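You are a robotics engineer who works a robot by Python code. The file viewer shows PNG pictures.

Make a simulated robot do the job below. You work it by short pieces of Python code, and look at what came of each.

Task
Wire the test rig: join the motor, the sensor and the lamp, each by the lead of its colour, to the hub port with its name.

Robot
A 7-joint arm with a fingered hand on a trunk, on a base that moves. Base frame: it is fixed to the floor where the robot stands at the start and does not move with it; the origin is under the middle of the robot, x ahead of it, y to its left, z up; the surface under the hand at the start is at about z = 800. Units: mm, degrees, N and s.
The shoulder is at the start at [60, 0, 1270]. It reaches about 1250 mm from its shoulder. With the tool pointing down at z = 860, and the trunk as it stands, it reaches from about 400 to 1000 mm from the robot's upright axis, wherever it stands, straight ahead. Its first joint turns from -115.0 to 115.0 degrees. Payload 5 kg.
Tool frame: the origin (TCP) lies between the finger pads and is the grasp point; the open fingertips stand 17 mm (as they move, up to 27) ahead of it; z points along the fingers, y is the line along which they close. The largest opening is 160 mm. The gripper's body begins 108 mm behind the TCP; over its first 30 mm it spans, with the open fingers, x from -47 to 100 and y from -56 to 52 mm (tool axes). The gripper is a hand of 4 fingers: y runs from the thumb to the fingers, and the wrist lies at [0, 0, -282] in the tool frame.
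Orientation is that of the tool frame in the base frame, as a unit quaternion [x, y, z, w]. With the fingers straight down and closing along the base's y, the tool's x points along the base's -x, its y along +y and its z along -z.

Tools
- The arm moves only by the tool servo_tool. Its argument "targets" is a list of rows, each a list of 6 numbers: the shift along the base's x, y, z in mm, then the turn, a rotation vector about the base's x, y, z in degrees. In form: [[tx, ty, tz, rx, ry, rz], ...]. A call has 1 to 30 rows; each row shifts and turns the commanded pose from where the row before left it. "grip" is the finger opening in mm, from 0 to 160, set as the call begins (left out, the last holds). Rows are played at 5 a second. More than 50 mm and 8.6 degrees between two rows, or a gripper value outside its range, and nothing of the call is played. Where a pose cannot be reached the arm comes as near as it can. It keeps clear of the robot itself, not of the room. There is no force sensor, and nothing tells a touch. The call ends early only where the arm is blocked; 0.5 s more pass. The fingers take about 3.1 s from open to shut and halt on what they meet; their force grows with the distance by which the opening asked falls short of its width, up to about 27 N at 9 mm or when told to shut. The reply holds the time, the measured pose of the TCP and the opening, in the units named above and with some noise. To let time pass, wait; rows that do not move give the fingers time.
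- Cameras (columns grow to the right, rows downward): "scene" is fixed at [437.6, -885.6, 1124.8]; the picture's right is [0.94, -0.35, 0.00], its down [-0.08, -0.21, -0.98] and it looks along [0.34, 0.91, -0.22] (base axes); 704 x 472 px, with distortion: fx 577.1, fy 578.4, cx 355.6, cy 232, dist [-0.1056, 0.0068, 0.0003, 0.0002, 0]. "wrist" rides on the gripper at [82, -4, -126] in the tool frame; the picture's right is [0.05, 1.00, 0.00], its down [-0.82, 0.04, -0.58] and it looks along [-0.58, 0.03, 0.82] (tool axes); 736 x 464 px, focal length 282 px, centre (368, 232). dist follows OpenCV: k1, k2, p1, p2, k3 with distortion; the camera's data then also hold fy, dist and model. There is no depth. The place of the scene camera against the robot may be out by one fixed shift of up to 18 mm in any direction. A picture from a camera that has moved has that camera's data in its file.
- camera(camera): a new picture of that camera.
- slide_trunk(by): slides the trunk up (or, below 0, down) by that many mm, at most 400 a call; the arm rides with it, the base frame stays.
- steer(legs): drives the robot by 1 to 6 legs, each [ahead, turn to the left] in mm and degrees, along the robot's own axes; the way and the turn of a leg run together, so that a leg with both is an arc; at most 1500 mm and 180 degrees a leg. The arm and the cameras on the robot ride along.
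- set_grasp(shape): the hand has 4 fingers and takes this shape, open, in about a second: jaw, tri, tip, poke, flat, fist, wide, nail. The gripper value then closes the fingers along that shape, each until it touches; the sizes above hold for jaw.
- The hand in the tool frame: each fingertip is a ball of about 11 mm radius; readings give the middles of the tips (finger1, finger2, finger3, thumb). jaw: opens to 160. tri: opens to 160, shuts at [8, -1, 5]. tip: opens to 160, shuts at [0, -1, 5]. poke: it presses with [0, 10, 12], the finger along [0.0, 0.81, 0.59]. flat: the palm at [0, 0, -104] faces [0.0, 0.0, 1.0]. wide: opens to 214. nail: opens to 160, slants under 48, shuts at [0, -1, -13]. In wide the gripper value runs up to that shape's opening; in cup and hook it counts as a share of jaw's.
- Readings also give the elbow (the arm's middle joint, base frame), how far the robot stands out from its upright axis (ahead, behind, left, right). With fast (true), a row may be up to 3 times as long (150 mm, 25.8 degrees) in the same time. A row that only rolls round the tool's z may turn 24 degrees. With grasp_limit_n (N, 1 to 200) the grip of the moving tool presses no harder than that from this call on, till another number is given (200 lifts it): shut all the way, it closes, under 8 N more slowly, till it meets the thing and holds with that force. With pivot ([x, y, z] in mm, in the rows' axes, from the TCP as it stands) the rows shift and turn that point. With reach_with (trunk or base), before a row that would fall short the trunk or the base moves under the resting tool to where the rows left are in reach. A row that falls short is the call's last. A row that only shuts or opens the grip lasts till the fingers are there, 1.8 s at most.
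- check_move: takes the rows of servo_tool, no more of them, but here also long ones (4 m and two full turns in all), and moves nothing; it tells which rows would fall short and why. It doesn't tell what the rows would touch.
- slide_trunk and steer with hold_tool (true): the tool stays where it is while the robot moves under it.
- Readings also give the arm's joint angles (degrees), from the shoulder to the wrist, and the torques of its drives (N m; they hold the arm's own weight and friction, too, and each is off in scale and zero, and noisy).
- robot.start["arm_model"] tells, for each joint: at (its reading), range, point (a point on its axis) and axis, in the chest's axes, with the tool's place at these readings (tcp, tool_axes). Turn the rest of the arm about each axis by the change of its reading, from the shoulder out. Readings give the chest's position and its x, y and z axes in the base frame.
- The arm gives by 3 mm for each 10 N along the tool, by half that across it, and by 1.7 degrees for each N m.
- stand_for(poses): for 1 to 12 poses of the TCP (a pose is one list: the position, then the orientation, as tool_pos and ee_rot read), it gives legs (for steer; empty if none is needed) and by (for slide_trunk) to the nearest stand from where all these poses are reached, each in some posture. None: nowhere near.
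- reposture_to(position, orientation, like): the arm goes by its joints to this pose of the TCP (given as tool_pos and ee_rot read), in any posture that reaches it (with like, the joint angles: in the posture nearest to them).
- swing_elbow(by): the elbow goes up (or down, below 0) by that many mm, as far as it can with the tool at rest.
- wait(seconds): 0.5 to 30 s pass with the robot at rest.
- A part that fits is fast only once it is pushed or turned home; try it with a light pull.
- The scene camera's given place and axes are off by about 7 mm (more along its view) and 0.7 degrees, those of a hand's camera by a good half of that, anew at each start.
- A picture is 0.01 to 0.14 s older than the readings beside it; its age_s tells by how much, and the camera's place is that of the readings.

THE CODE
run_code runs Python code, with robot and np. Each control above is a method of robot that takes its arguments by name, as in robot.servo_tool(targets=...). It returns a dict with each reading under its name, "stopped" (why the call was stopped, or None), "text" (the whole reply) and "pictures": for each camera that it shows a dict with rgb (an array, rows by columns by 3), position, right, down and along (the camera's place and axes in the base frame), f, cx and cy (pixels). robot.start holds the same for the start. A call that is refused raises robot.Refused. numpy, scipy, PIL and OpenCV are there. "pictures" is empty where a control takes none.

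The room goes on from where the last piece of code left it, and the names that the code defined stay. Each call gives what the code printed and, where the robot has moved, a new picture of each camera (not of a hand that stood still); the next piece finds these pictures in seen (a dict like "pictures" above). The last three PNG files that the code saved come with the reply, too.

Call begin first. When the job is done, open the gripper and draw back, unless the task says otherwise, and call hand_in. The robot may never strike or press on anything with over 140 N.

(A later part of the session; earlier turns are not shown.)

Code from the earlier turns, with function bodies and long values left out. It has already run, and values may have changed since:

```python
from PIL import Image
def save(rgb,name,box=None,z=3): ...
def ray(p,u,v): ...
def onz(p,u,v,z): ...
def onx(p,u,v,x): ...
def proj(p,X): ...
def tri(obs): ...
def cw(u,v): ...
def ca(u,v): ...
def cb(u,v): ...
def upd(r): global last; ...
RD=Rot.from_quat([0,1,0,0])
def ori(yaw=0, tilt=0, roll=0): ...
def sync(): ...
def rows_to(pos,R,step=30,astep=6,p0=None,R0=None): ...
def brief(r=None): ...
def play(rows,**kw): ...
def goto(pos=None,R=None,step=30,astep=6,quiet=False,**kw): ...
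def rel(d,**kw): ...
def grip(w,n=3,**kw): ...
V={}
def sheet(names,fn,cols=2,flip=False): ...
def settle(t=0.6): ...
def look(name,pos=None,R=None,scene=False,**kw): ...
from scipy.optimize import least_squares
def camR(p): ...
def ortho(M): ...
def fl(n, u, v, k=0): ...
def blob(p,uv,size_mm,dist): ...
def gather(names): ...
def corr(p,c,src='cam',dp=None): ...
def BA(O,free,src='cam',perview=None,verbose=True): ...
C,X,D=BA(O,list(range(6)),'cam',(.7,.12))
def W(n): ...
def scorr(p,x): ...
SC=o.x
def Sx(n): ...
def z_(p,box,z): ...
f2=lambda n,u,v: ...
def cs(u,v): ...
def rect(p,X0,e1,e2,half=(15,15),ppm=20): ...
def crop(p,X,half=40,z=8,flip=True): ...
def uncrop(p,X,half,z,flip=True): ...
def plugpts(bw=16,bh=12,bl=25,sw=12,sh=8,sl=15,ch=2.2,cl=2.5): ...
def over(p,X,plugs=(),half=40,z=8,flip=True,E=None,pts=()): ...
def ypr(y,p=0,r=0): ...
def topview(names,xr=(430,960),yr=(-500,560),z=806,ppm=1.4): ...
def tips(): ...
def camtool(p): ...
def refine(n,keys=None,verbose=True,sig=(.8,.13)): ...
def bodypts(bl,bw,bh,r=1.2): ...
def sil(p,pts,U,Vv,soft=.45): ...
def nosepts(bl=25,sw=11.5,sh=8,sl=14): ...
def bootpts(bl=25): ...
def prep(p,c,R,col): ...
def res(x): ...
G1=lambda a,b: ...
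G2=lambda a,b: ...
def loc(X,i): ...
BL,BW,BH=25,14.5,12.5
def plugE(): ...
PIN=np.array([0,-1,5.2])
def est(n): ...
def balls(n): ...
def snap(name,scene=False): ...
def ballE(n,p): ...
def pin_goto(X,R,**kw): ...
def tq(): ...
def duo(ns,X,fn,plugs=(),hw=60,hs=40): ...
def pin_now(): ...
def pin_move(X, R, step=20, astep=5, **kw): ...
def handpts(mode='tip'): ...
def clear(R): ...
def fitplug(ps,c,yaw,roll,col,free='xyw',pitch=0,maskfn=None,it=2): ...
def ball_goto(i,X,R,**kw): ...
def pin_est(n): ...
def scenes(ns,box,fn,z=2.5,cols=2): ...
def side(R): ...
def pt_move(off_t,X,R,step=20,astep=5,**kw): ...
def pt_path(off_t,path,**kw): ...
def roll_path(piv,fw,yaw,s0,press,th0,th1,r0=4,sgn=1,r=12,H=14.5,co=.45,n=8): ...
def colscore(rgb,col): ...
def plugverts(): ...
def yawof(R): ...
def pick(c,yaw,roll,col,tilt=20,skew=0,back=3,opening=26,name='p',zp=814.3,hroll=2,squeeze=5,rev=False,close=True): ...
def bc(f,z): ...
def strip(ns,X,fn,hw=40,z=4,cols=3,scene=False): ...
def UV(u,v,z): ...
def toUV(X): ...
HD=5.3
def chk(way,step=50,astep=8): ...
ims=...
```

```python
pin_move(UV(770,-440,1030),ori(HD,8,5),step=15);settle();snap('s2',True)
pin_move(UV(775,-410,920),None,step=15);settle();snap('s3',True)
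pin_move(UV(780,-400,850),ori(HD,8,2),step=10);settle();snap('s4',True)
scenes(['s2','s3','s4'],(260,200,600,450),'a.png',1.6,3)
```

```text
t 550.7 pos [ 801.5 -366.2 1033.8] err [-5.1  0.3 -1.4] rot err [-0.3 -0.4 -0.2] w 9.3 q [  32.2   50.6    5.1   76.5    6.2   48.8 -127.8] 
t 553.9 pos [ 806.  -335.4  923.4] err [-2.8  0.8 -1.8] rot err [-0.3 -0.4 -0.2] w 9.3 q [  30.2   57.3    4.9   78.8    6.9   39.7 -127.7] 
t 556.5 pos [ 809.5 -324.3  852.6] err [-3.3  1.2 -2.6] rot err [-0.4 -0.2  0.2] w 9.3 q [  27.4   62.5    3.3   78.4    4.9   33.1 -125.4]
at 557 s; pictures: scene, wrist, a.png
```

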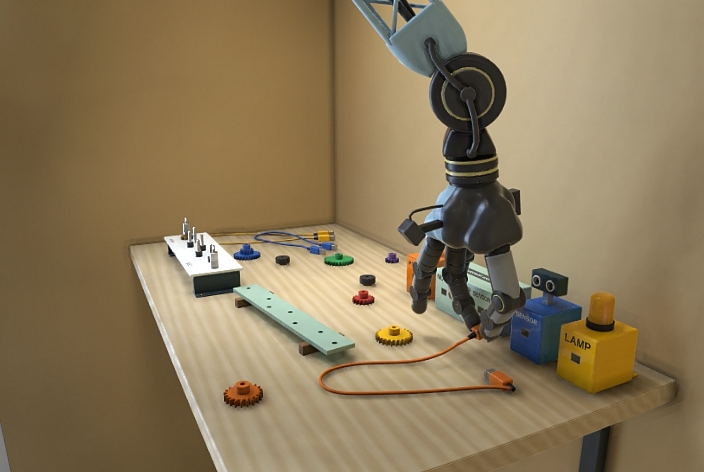

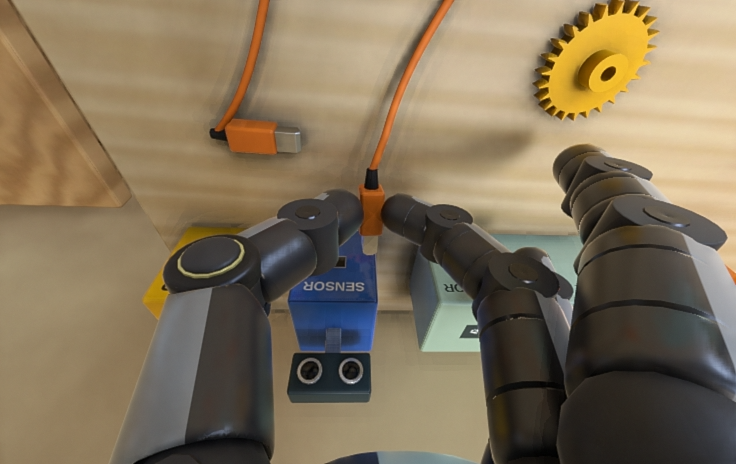

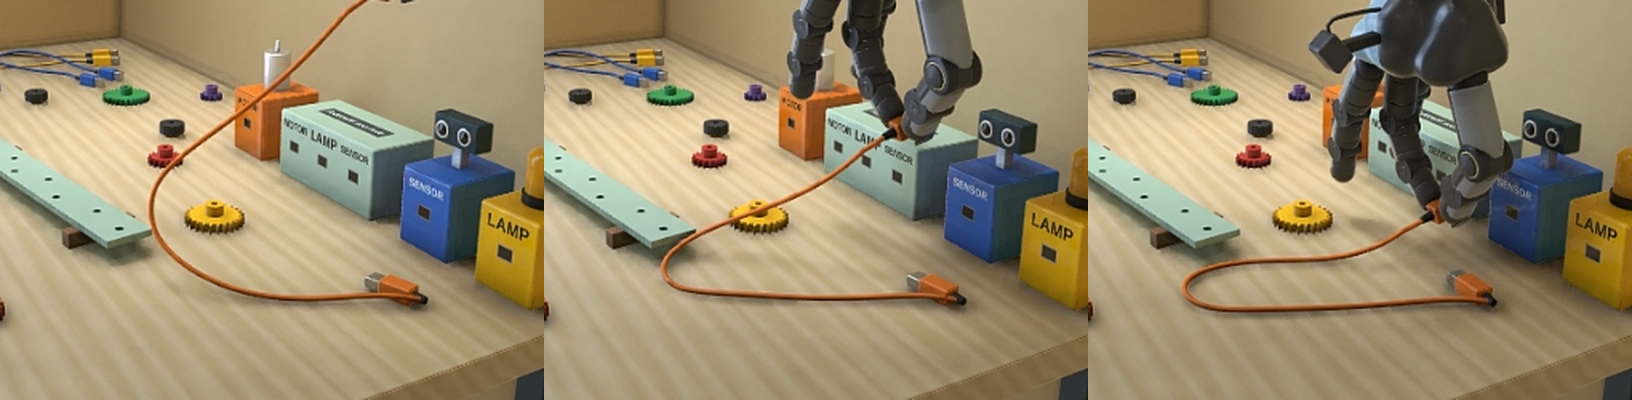

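```python
pin_move(UV(787,-406,830),None,step=6);pin_move(UV(787,-406,816.5),None,step=4)
grip(22,4);rel([0,0,45],step=8)
grip(110,6);settle();TH=np.array(last['fingertips'][3])
R1=ori(HD,0,8)
pt_move(TH,UV(715,-455,850),R1,step=12);settle();snap('t0',True);refine('t0')
cB,RB=fitplug([W('t0'),Sx('t0')],UV(750,-468,809.2),92,0,'o');print(toUV(cB))
cA,RA=fitplug([Sx('t0')],UV(785,-406,810.3),5,90,'o');print(toUV(cA),toUV(balls('t0')[3]))
Image.fromarray(np.hstack([over(W('t0'),cB,[(cB,RB),(cA,RA)],100,4),over(Sx('t0'),cB,[(cB,RB),(cA,RA)],50,8,False)])).save('a.png')
```

```text
t 558.4 pos [ 818.3 -329.2  832.8] err [-2.   1.6 -2.4] rot err [-0.4 -0.2  0.2] w 9.3 q [  27.4   65.     3.4   75.8    4.7   33.3 -125.3] 
t 559.7 pos [ 818.7 -331.6  820.4] err [-1.6 -0.8 -1.3] rot err [-0.4 -0.2  0.2] w 9.5 q [  27.5   66.1    3.5   75.     4.5   32.8 -125.3] 
t 561.5 pos [ 817.8 -330.7  820.8] err [-2.5  0.1 -0.9] rot err [-0.5 -0.3  0.2] w 24.6 q [  27.4   66.1    3.4   75.1    4.5   32.7 -125.3] 
t 563.2 pos [ 817.5 -329.5  863.1] err [-2.8  1.3 -3.6] rot err [-0.4 -0.2  0.2] w 22.5 q [  27.2   62.3    3.    77.     5.2   34.7 -125.5] 
t 566.2 pos [ 817.3 -329.5  863.4] err [-3.   1.3 -3.3] rot err [-0.4 -0.3  0.2] w 107.8 q [  27.3   62.2    3.    77.1    5.2   34.7 -125.5] 
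t 568.7 pos [ 744.9 -321.2  860. ] err [-3.3  0.7 -4.1] rot err [-0.3 -0.2  0.3] w 107.8 q [  30.1   60.8    4.1   81.     4.4   42.5 -126.8] 
t0 ['hM', 'hL', 'hS', 'S'] [0.04, 0.61, -0.13, -0.03, 0.0, 0.06] res 0.09
fit [ 792.1 -388.9  809.2  178.4    0.     0. ] cost 11.5
[ 752.8 -460.4  809.2]
fit [ 824.4 -328.7  810.3  -14.1    0.    90. ] cost 1.0
[ 790.5 -403.4  810.3] [ 712.9 -453.4  848.3]
at 569 s; pictures: scene, wrist, a.png
```

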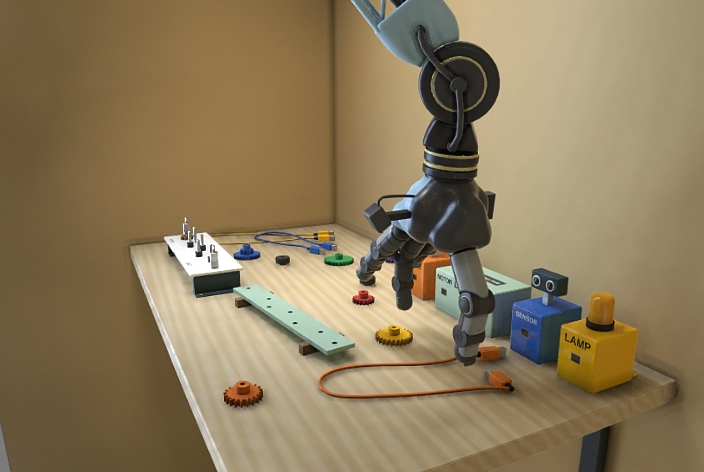

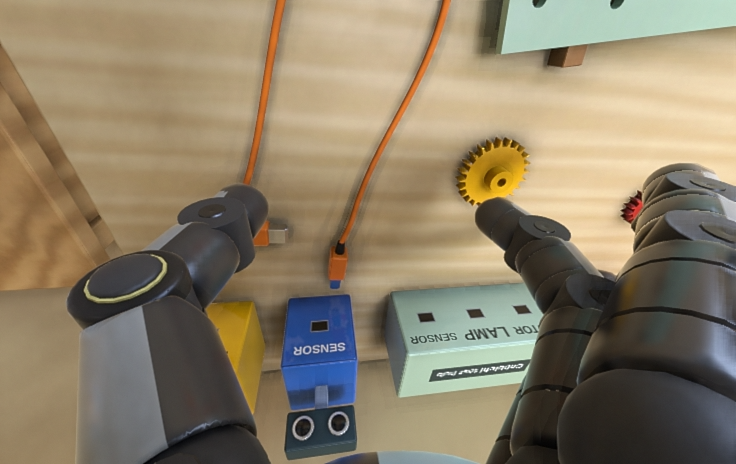

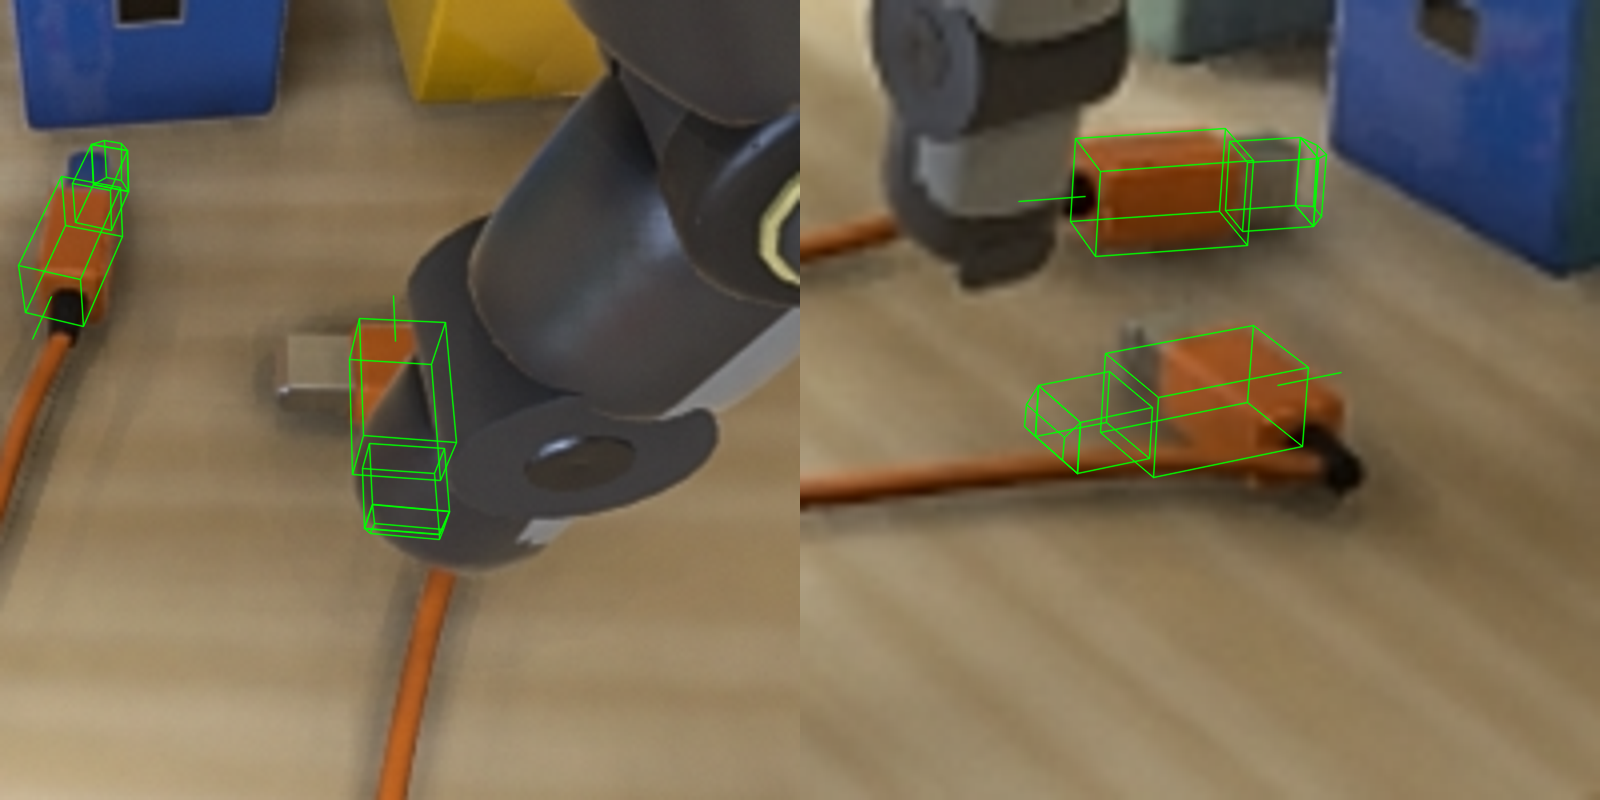

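```python
off=UV(715,-455,850)-balls('t0')[3]
pt_move(TH,UV(726,-447,835)+off,R1,step=8);pt_move(TH,UV(726,-447,817.5)+off,R1,step=4)
path=[(UV(*(np.array([753,-480])+33*np.array([np.cos(t),np.sin(t)])+18*np.array([-np.sin(t),np.cos(t)])),817.5)+off,R1) for t in np.radians(np.arange(90,9,-5))]
pt_path(TH,path)
rel([-3,5,35],step=8);grip(26,6)
pin_move(UV(770,-480,870),ori(HD,10,0));settle();snap('t1',True);refine('t1')
Image.fromarray(np.hstack([over(W('t1'),UV(765,-470,809),[],100,4),over(Sx('t1'),UV(765,-470,809),[],50,8,False)])).save('a.png')
```

```text
t 570.4 pos [ 757.7 -313.5  848.9] err [-3.   0.9 -1.9] rot err [-0.3 -0.1  0.3] w 107.8 q [  28.6   62.7    3.2   78.7    5.4   42.9 -126.6] 
t 571.7 pos [ 757.3 -315.   830.5] err [-3.4 -0.6 -2.8] rot err [-0.3 -0.1  0.3] w 107.8 q [  28.8   64.2    3.4   78.1    5.2   42.  -126.7] 
t 575.4 pos [ 813.8 -317.5  830.9] err [-3.9  1.2 -2.4] rot err [-0.2 -0.1  0.3] w 108.1 q [  26.9   69.2    3.4   66.1    4.6   48.9 -124.2] 
t 576.8 pos [ 812.3 -311.2  866.1] err [-2.4  2.5 -2.2] rot err [-0.3 -0.2  0.3] w 108.1 q [  26.8   65.6    3.6   68.8    4.4   49.5 -123.6] 
t 580.4 pos [ 812.  -312.2  865.1] err [-2.7  1.5 -3.2] rot err [-0.3 -0.1  0.3] w 27.5 q [  26.8   65.7    3.6   68.7    4.4   49.6 -123.6] 
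t 581.9 pos [ 807.4 -405.   873.1] err [-2.6  0.9 -2. ] rot err [-0.1 -0.2  0.3] w 27.5 q [  32.8   62.9    4.    74.5    4.4   34.3 -130.3] 
t1 ['hL', 'hS'] [0.49, -0.53, 0.11, -0.01, -0.04, -0.06] res 0.06
at 583 s; pictures: scene, wrist, a.png
```

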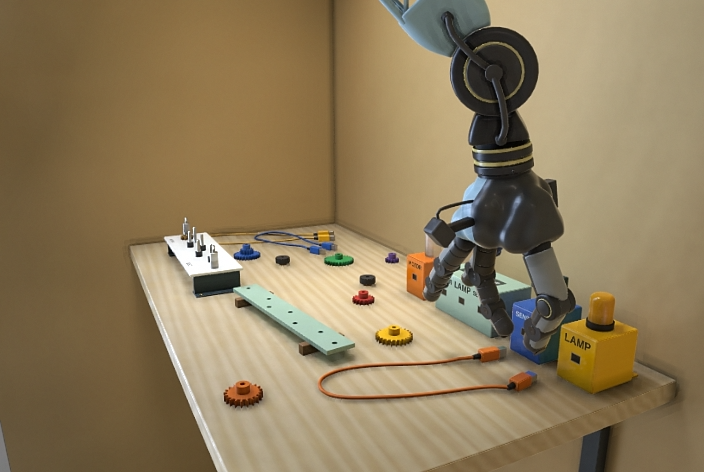

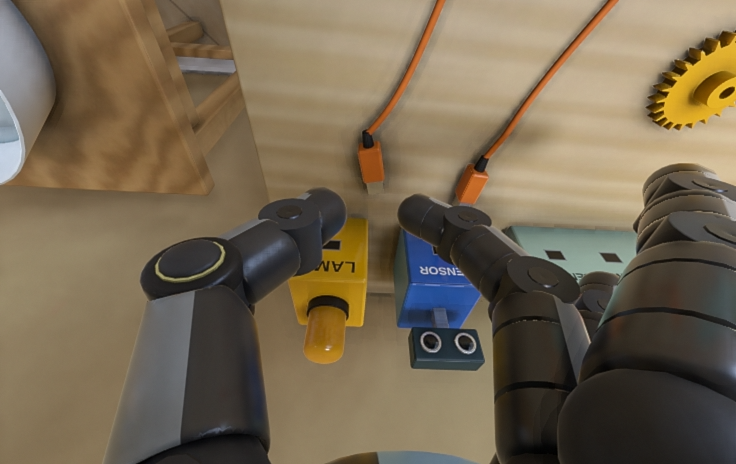

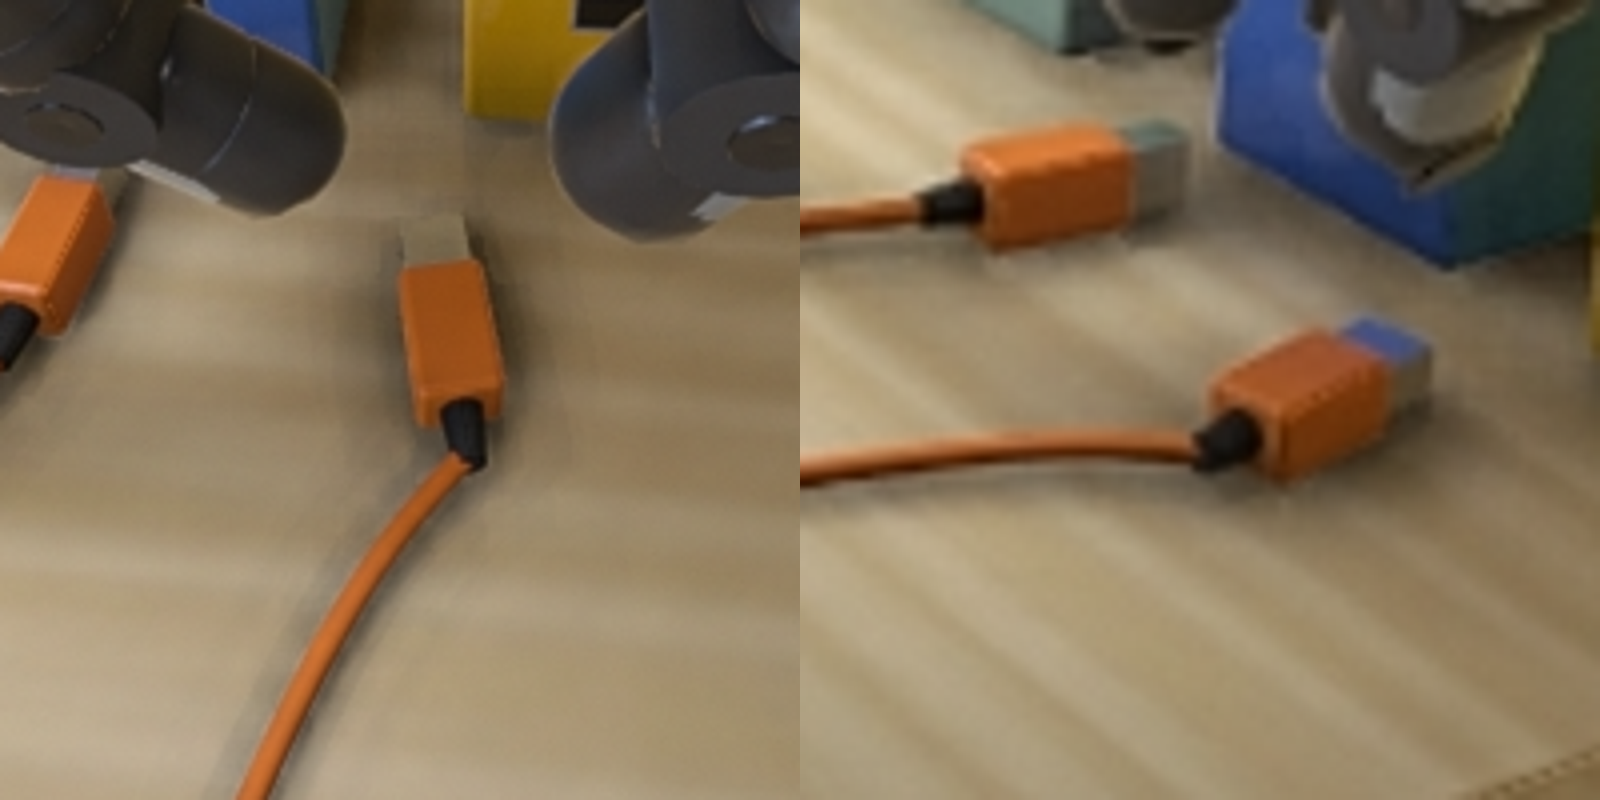

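```python
def pick(c,yaw,roll,col,tilt=10,skew=0,back=3,opening=26,name='p',zp=814.0,hroll=2,squeeze=5,rev=False,close=True,shift=0):
    zc=809.2 if roll==0 else 810.3
    c=np.r_[c[:2],zc];Rg=ori(yaw+skew+180*rev,tilt,hroll)
    X=c-side(ypr(yaw))[0]*back;X[2]=838
    if np.linalg.norm(pin_now()-X)>25: pin_move(X+[0,0,18],Rg,grip=opening)
    pin_move(X,Rg,step=6,grip=opening);settle();snap(name+'0',True);refine(name+'0')
    c2,R=fitplug([W(name+'0')],c,yaw,roll,col)
    assert np.linalg.norm(c2-c)<9 and abs((yawof(R)-yaw+180)%360-180)<15,'fit far from the guess'
    c=c2;yaw=yaw+(yawof(R)-yaw+180)%360-180
    off=pin_now()-pin_est(name+'0');print('off',off)
    Rg=ori(yaw+skew+180*rev,tilt,hroll);X=c-side(R)[0]*back+side(R)[1]*shift;X[2]=824;pin_move(X+off,Rg,step=5)
    X[2]=zp;pin_move(X+off,Rg,step=3);settle();snap(name+'1',True);print(tq())
    if close:
        grip(squeeze,5);settle();snap(name+'2',True);print(last['fingertips'])
    return c,R
cB,RB=fitplug([W('t1')],UV(765,-474,809.2),16,0,'o');print(toUV(cB))
cB,RB=pick(cB,yawof(RB),0,'o',tilt=10,skew=14,back=5,shift=3.5,name='p')
rel([0,0,20],step=4);settle();snap('p3',True);print(last['width'])
duo(['p1','p2','p3'],None,'a.png',hw=40,hs=30)
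```

```text
fit [ 806.3 -407.4  809.2   13.1    0.     0. ] cost 33.6
[ 765.2 -480.1  809.2]
t 584.0 pos [ 796.7 -406.2  859.4] err [-3.5  2.  -1.8] rot err [-0.2 -0.4 -0.1] w 27.5 q [  38.8   66.1   11.9   70.8   -1.6   40.1 -150.1] 
t 585.1 pos [ 799.5 -407.6  841.1] err [-0.7  0.6 -2.1] rot err [-0.2 -0.4 -0.1] w 27.5 q [  38.3   67.4   11.1   70.    -0.6   39.5 -150.8] 
p0 ['S'] [-0.14, 0.24, 0.07, 0.02, 0.0, 0.02] res 0.01
fit [ 815.9 -404.8  809.2   15.7    0.     0. ] cost 10.2
Traceback (most recent call last):
  File "code60", line 18, in <module>
    cB,RB=pick(cB,yawof(RB),0,'o',tilt=10,skew=14,back=5,shift=3.5,name='p')
          ~~~~^^^^^^^^^^^^^^^^^^^^^^^^^^^^^^^^^^^^^^^^^^^^^^^^^^^^^^^^^^^^^^
  File "code60", line 9, in pick
    assert np.linalg.norm(c2-c)<9 and abs((yawof(R)-yaw+180)%360-180)<15,'fit far from the guess'
           ^^^^^^^^^^^^^^^^^^^^^^^^^^^^^^^^^^^^^^^^^^^^^^^^^^^^^^^^^^^^^
AssertionError: fit far from the guess
at 586 s; pictures: scene, wrist
```

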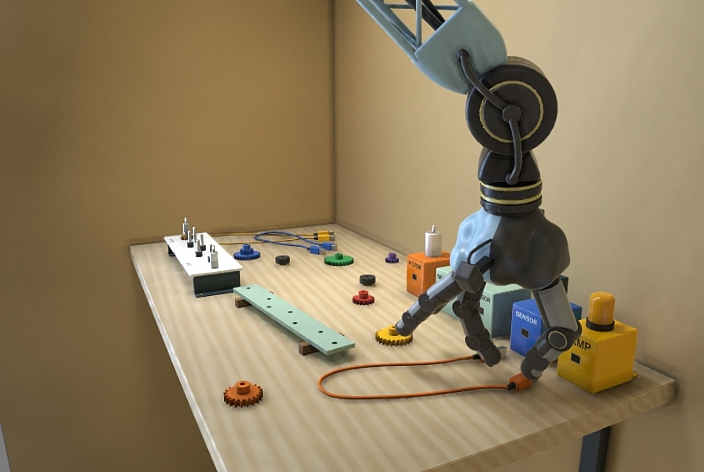

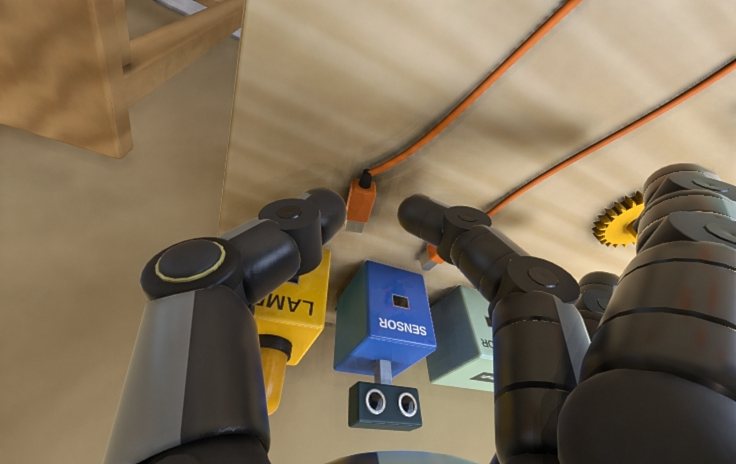

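```python
def bootpts2():
    th=np.arange(10)*np.pi/5
    return np.array([[x,r*np.cos(t),r*np.sin(t)] for x,r in[(-BL/2,3.9),(-BL/2-10,2.8)] for t in th])
BPn=bodypts(BL+.3,BW+.3,BH+.3);NPn=nosepts(BL,11.8,8,14);BTn=bootpts2()
def render(p,c,R,U,Vv):
    m=sil(p,c+R.apply(BPn),U,Vv);x=R.inv().apply(p['position']-c)[0]
    if x>BL/2: m=m*(1-sil(p,c+R.apply(NPn),U,Vv))
    if x<-BL/2: m=m*(1-sil(p,c+R.apply(BTn),U,Vv))
    return m
def sphere(c,r):
    d=np.array([[a,b,e] for a in(-1,-.5,0,.5,1) for b in(-1,-.5,0,.5,1) for e in(-1,-.5,0,.5,1) if max(abs(a),abs(b),abs(e))==1],float)
    return c+r*d/np.linalg.norm(d,axis=1)[:,None]
def fingermask(p,U,Vv,c,grow=1.0):
    n=p.get('name')
    if n is None or 'ft' not in V[n]: return np.zeros(U.shape)
    t,R=est(n);ft=V[n]['ft'];out=np.zeros(U.shape)
    for tip,r,dv,r2 in[(ft[1],10,[0,20,-16],12),(ft[3],12.5,[0,-12,-21],15)]:
        a=t+R.apply(tip);b=t+R.apply(tip+np.array(dv))
        if np.linalg.norm(a-p['position'])<np.linalg.norm(c-p['position'])+8:
            out=np.maximum(out,sil(p,np.vstack([sphere(a,r+grow),sphere(b,r2+grow)]),U,Vv))
    return out
def W(n):
    q=corr(V[n],C,'cam',D.get(n));q['name']=n;return q
def Sx(n):
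    q=scorr(V['s_'+n],SC);q['name']=n;return q
def fitplug(ps,c,yaw,roll,col,free='xyw',pitch=0,it=3,prior=None,quiet=False):
    x=np.r_[c,yaw,pitch,roll].astype(float);x0=x.copy();idx=['xyzwpr'.index(k) for k in free]
    for k in range(it):
        data=[]
        for p in ps:
            c_,R_=x[:3],ypr(*x[3:]);q=proj(p,c_+R_.apply(BPn));pad=12 if k==0 else 4
            lo=np.maximum(q.min(0)-pad,0).astype(int);hi=np.minimum(q.max(0)+pad+1,np.array(p['rgb'].shape[1::-1])).astype(int)
            U,Vv=np.meshgrid(np.arange(lo[0],hi[0]),np.arange(lo[1],hi[1]));rgb=p['rgb'][Vv,U]
            m=colscore(rgb,col)*np.clip((rgb.max(-1)-30)/20.,0,1)
            wt=(fingermask(p,U,Vv,c_)<.3)*1.
            if k>0: wt=wt*(sil(p,c_+R_.apply(BPn),U,Vv,1.2)>.08)
            data.append((U,Vv,m,wt))
        def res(d):
            y=x.copy();y[idx]+=d;R_=ypr(*y[3:])
            r=[((render(p,y[:3],R_,U,Vv)-m)*wt).ravel() for p,(U,Vv,m,wt) in zip(ps,data)]
            if prior is not None: r.append((y-x0)/np.array(prior))
            return np.concatenate(r)
        o=least_squares(res,np.zeros(len(idx)),loss='soft_l1',f_scale=.3,jac='3-point');x[idx]+=o.x
    if not quiet: print('fit',np.round(x,1),'uv',toUV(x[:3]),'cost',round(o.cost,1))
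    return x[:3],ypr(*x[3:])
cB,RB=fitplug([W('t1')],UV(765,-474,809.2),16,0,'o')
cB,RB=fitplug([W('p0')],cB,16,0,'o')
cB,RB=fitplug([W('p0'),Sx('t1')],cB,16,0,'o','xyzw')
Image.fromarray(np.hstack([over(W('t1'),cB,[(cB,RB)],40,6),over(W('p0'),cB,[(cB,RB)],40,6),over(Sx('t1'),cB,[(cB,RB)],30,8,False)])).save('a.png')
```

```text
fit [ 816.6 -404.4  809.2   18.8    0.     0. ] uv [ 775.7 -478.1  809.2] cost 19.0
fit [ 816.  -404.7  809.2   17.     0.     0. ] uv [ 775.2 -478.3  809.2] cost 17.5
fit [ 815.9 -405.   809.6   15.9    0.     0. ] uv [ 775.  -478.6  809.6] cost 26.2
at 586 s; pictures: a.png
```

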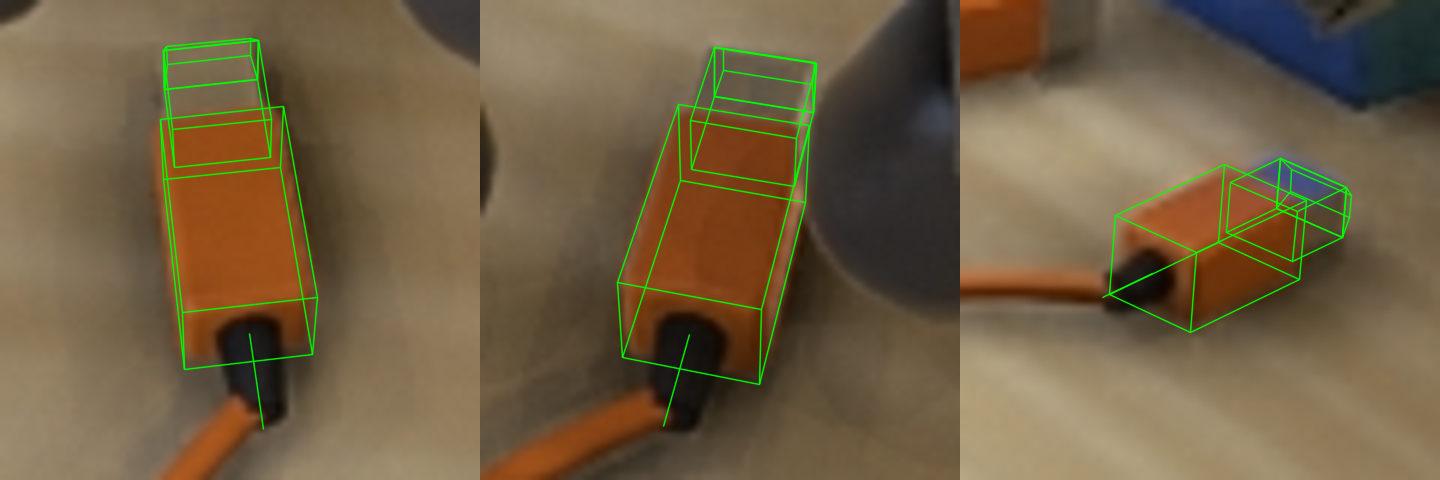

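```python
def colscore(rgb,col):
    f=rgb.astype(float);R,G,B=f[...,0],f[...,1],f[...,2]
    if col=='o': return np.clip(((R-G)/(R+12)-.24)/.14,0,1)
    if col=='b': return np.clip(((B-R)/(B+R+20)+.12)/.3,0,1)
    if col=='y': return np.clip(((G-B)/(G+12)-.45)/.2,0,1)
cB,RB=pick(cB,yawof(RB),0,'o',tilt=10,skew=14,back=5,shift=3.5,name='p')
rel([0,0,20],step=4);settle();snap('p3',True);refine('p3');print(last['width'])
duo(['p1','p2','p3'],None,'a.png',hw=40,hs=30)
def inhand(n,col,roll=0,scene=True,guess=None,prior=(3,3,3,8,8,8),show='b.png'):
    t,R=est(n);pn=t+R.apply(PIN)
    if guess is None:
        Rp=R*ori(0,10,0).inv()*ypr(0,0,roll);c=pn+Rp.apply([5,0,0])+(R*ori(0,10,0).inv()).apply([0,0,-5.5])
    else: c=t+R.apply(guess[0]);Rp=R*guess[1]
    y,p_,r_=Rp.as_euler('ZYX',degrees=True)
    ps=[W(n)]+([Sx(n)] if scene else [])
    c,Rp=fitplug(ps,c,y,r_,col,'xyzwpr',pitch=p_,prior=prior)
    g=(R.inv().apply(c-t),R.inv()*Rp)
    print('hand ypr',(R*RD.inv()).as_euler('ZYX',degrees=True),'pinch in plug',Rp.inv().apply(pn-c))
    if show: Image.fromarray(np.hstack([over(W(n),c,[(c,Rp)],36,10),over(Sx(n),c,[(c,Rp)],30,12,False)])).save(show)
    return c,Rp,g
c,Rp,G=inhand('p3','o')
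```

```text
t 586.5 pos [ 806.9 -406.5  841.2] err [-3.  -0.4 -2. ] rot err [-0.1 -0.3  0. ] w 27.5 q [  38.2   68.3   11.8   67.8   -1.5   41.3 -152.7] 
p0 ['S'] [-0.33, 0.34, -0.05, 0.01, 0.02, 0.04] res 0.02
fit [ 816.8 -404.6  809.2   16.6    0.     0. ] uv [ 775.9 -478.3  809.2] cost 9.9
off [ 1.8 -1.1  1.4]
t 588.1 pos [ 808.7 -403.5  827.3] err [-2.9 -0.  -3.2] rot err [-0.1 -0.4  0.3] w 27.5 q [  38.    69.7   12.    66.8   -1.9   41.1 -153.4] 
t 589.0 pos [ 809.6 -403.3  819.7] err [-2.   0.2 -0.8] rot err [-0.2 -0.5  0.3] w 27.5 q [  38.    70.4   12.1   66.4   -2.1   40.7 -153.4] 
[ -3.1 -46.5  -0.4  -9.7   0.4   0.5  -0.1]
t 591.5 pos [ 810.3 -404.3  818.9] err [-1.3 -0.8 -1.6] rot err [-0.4 -0.4  0.1] w 12.6 q [  38.    70.4   12.    66.4   -2.1   40.6 -153.4] 
[[29.5, 99.1, 2.9], [0.4, 12.9, 4.6], [-29.7, 94.7, 4.4], [0.4, -18.0, 3.5]]
t 593.5 pos [ 807.6 -402.8  838.3] err [-4.   0.7 -2.2] rot err [ 0.1 -0.3  0.3] w 12.6 q [  38.2   68.7   12.3   67.5   -2.2   41.4 -153.1] 
p3 ['S'] [0.25, 0.09, 0.44, 0.03, -0.04, -0.01] res 0.02
12.6
fit [ 814.6 -401.8  826.6   20.8   -2.4   -3.3] uv [ 774.  -475.3  826.6] cost 15.6
hand ypr [ 30.6 -10.3   1.9] pinch in plug [-3.8  0.4  7.5]
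at 594 s; pictures: scene, wrist, a.png, b.png
```

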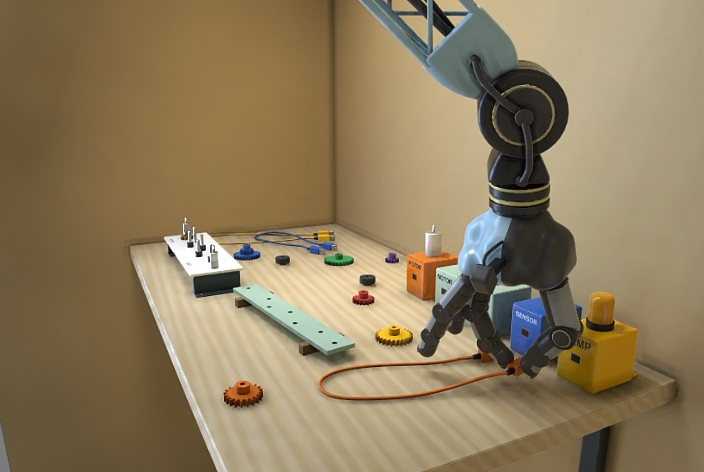

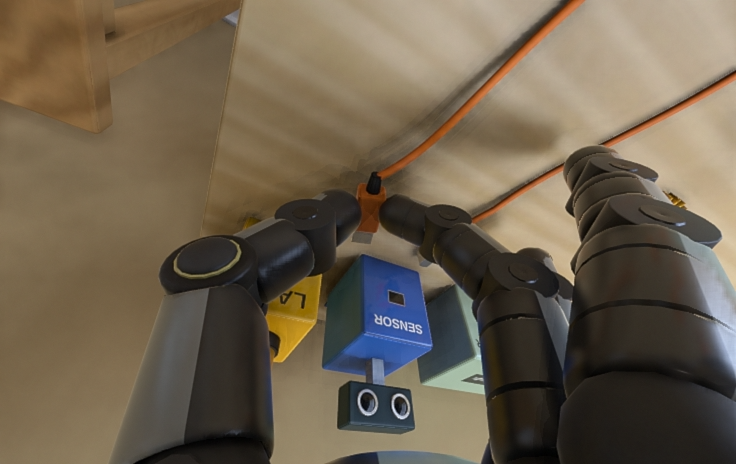

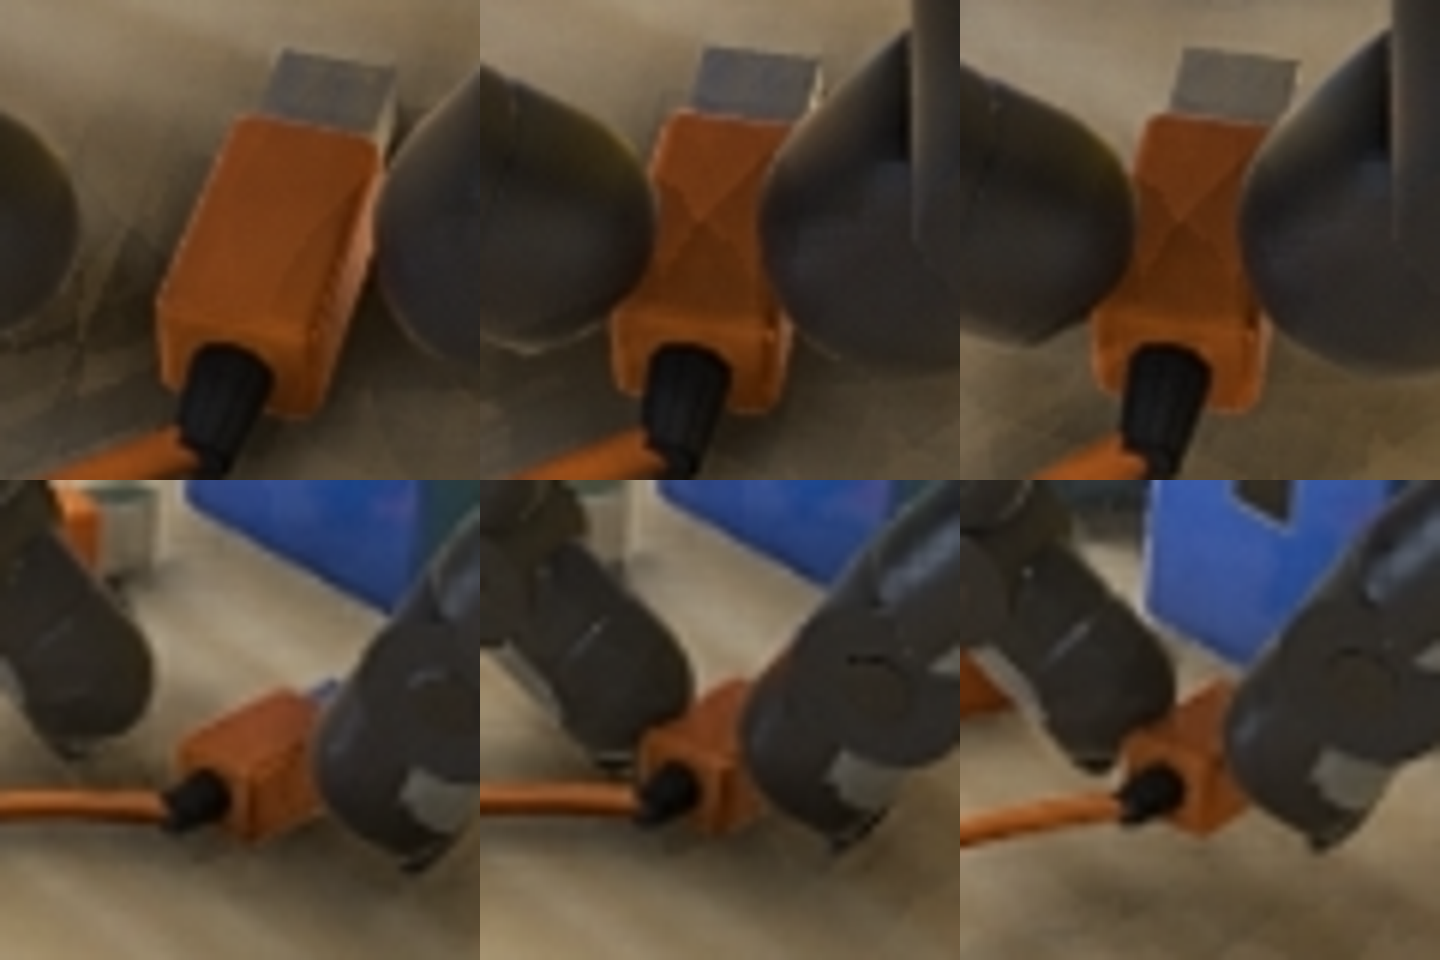

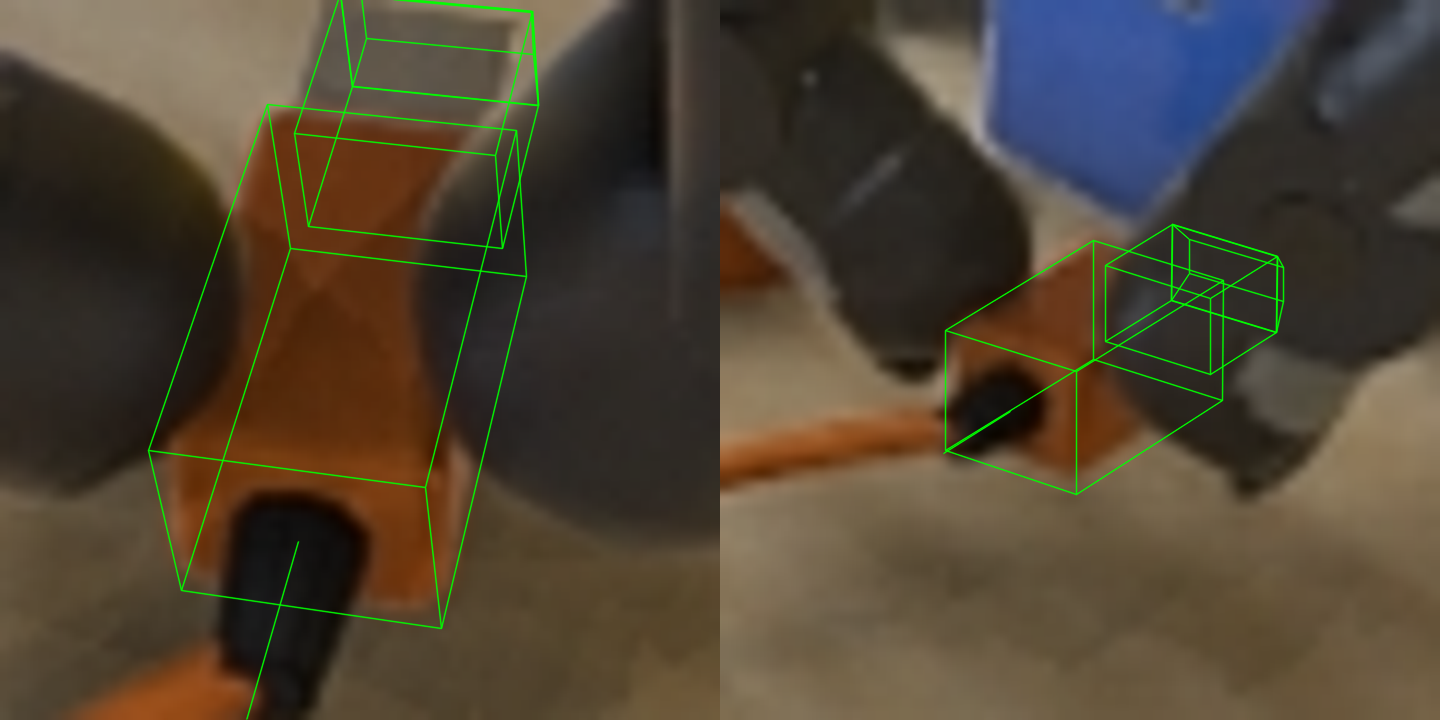

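```python
pin_move(UV(765,-450,900),ori(HD+9,10,2),step=10);settle();snap('s1',True)
pin_move(UV(760,-410,960),None,step=10);settle();snap('s2',True)
pin_move(UV(760,-395,1020),None,step=10);settle();snap('s3',True)
scenes(['s1','s2','s3'],(280,170,600,430),'a.png',1.7,3)
strip(['s1','s2','s3'],cA,'b.png',30,8,3,True)
```

```text
t 596.4 pos [ 799.3 -377.3  902.7] err [-2.9 -0.4 -2.5] rot err [-0.1 -0.6  0.3] w 12.6 q [  34.5   59.9    7.6   77.4    3.3   36.9 -137.9] 
t 599.0 pos [ 790.5 -336.   962.9] err [-3.   1.5 -2.3] rot err [-0.1 -0.6  0.3] w 12.5 q [  32.9   52.7    8.1   83.8    3.1   37.4 -135. ] 
t 601.7 pos [ 789.7 -323.7 1023.3] err [-2.5 -1.1 -1.9] rot err [-0.1 -0.4  0.3] w 12.5 q [  31.6   47.1    7.4   85.5    4.1   41.1 -134.2]
at 602 s; pictures: scene, wrist, a.png, b.png
```

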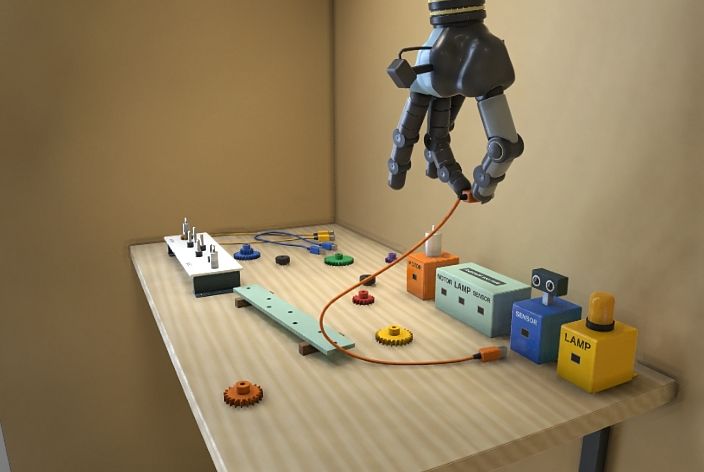

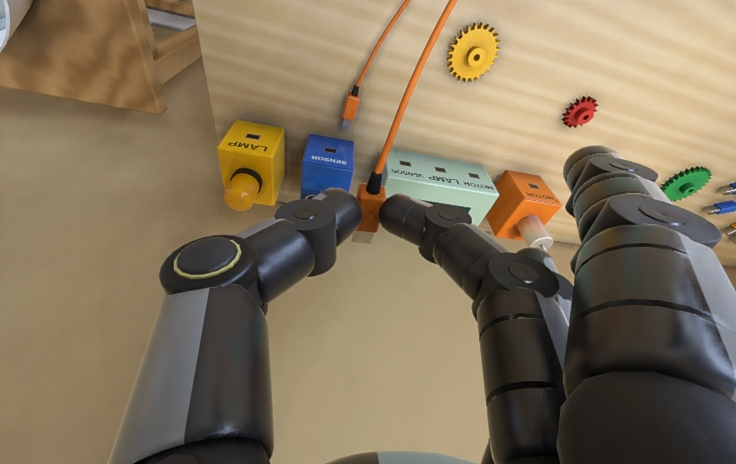

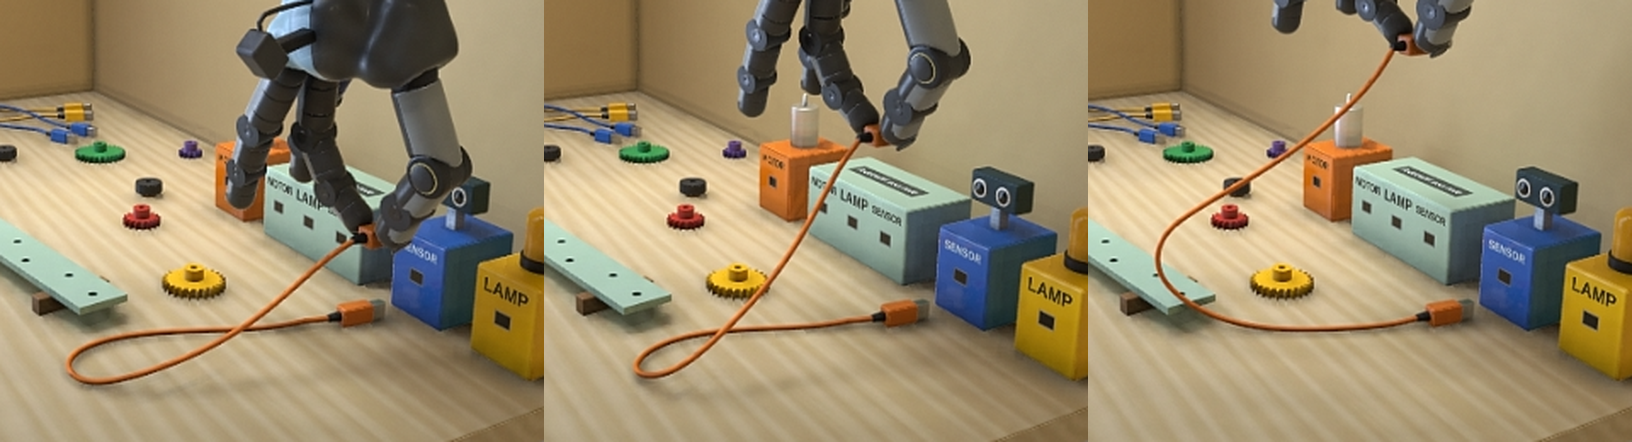

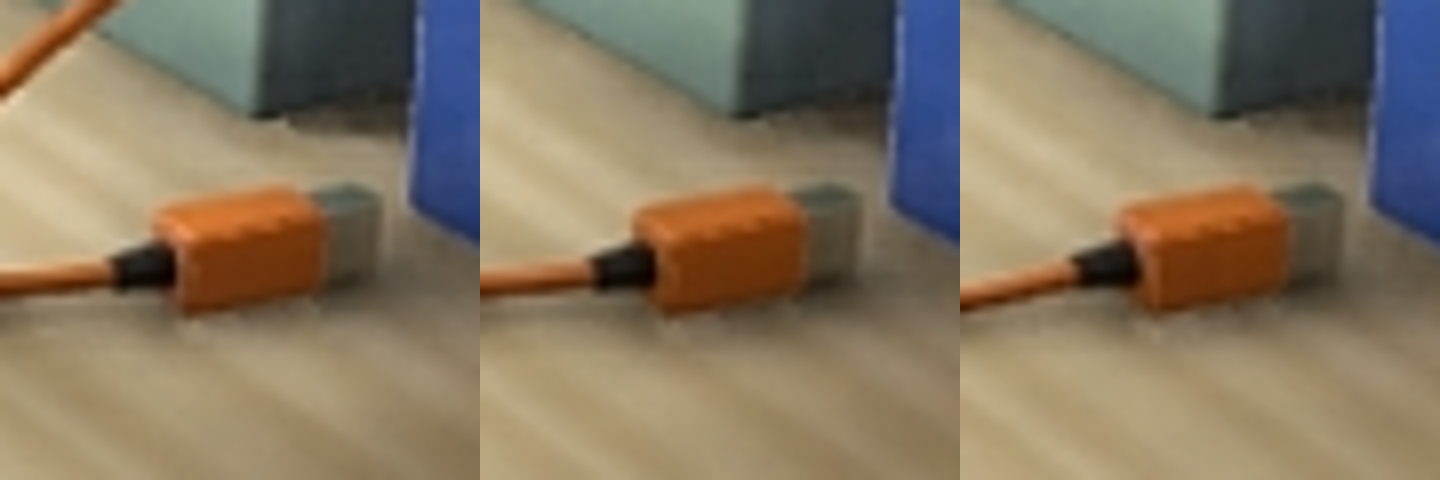

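```python
pin_move(UV(760,-370,1100),None,step=10);settle();snap('s1',True)
pin_move(UV(760,-350,1160),None,step=10);settle();snap('s2',True)
pin_move(UV(760,-340,1200),None,step=8);settle();snap('s3',True)
scenes(['s1','s2','s3'],(280,100,600,430),'a.png',1.7,3)
strip(['s1','s2','s3'],cA,'b.png',30,8,3,True)
```

```text
t 604.7 pos [ 788.4 -297.  1103.1] err [-1.4  0.7 -2.1] rot err [-0.1 -0.6  0.3] w 12.5 q [  30.5   40.6    8.1   86.5    3.6   46.2 -131.4] 
t 608.3 pos [ 783.  -277.2 1163.5] err [-5.   0.5 -1.7] rot err [-0.1 -0.6  0.3] w 12.5 q [  29.6   35.9    8.6   86.6    3.4   50.6 -129.3] 
t 610.7 pos [ 782.7 -268.5 1203.7] err [-4.4 -0.7 -1.5] rot err [-0.1 -0.6  0.3] w 11.9 q [  28.    33.4    7.2   85.4    4.5   54.2 -129. ]
at 611 s; pictures: scene, wrist, a.png, b.png
```

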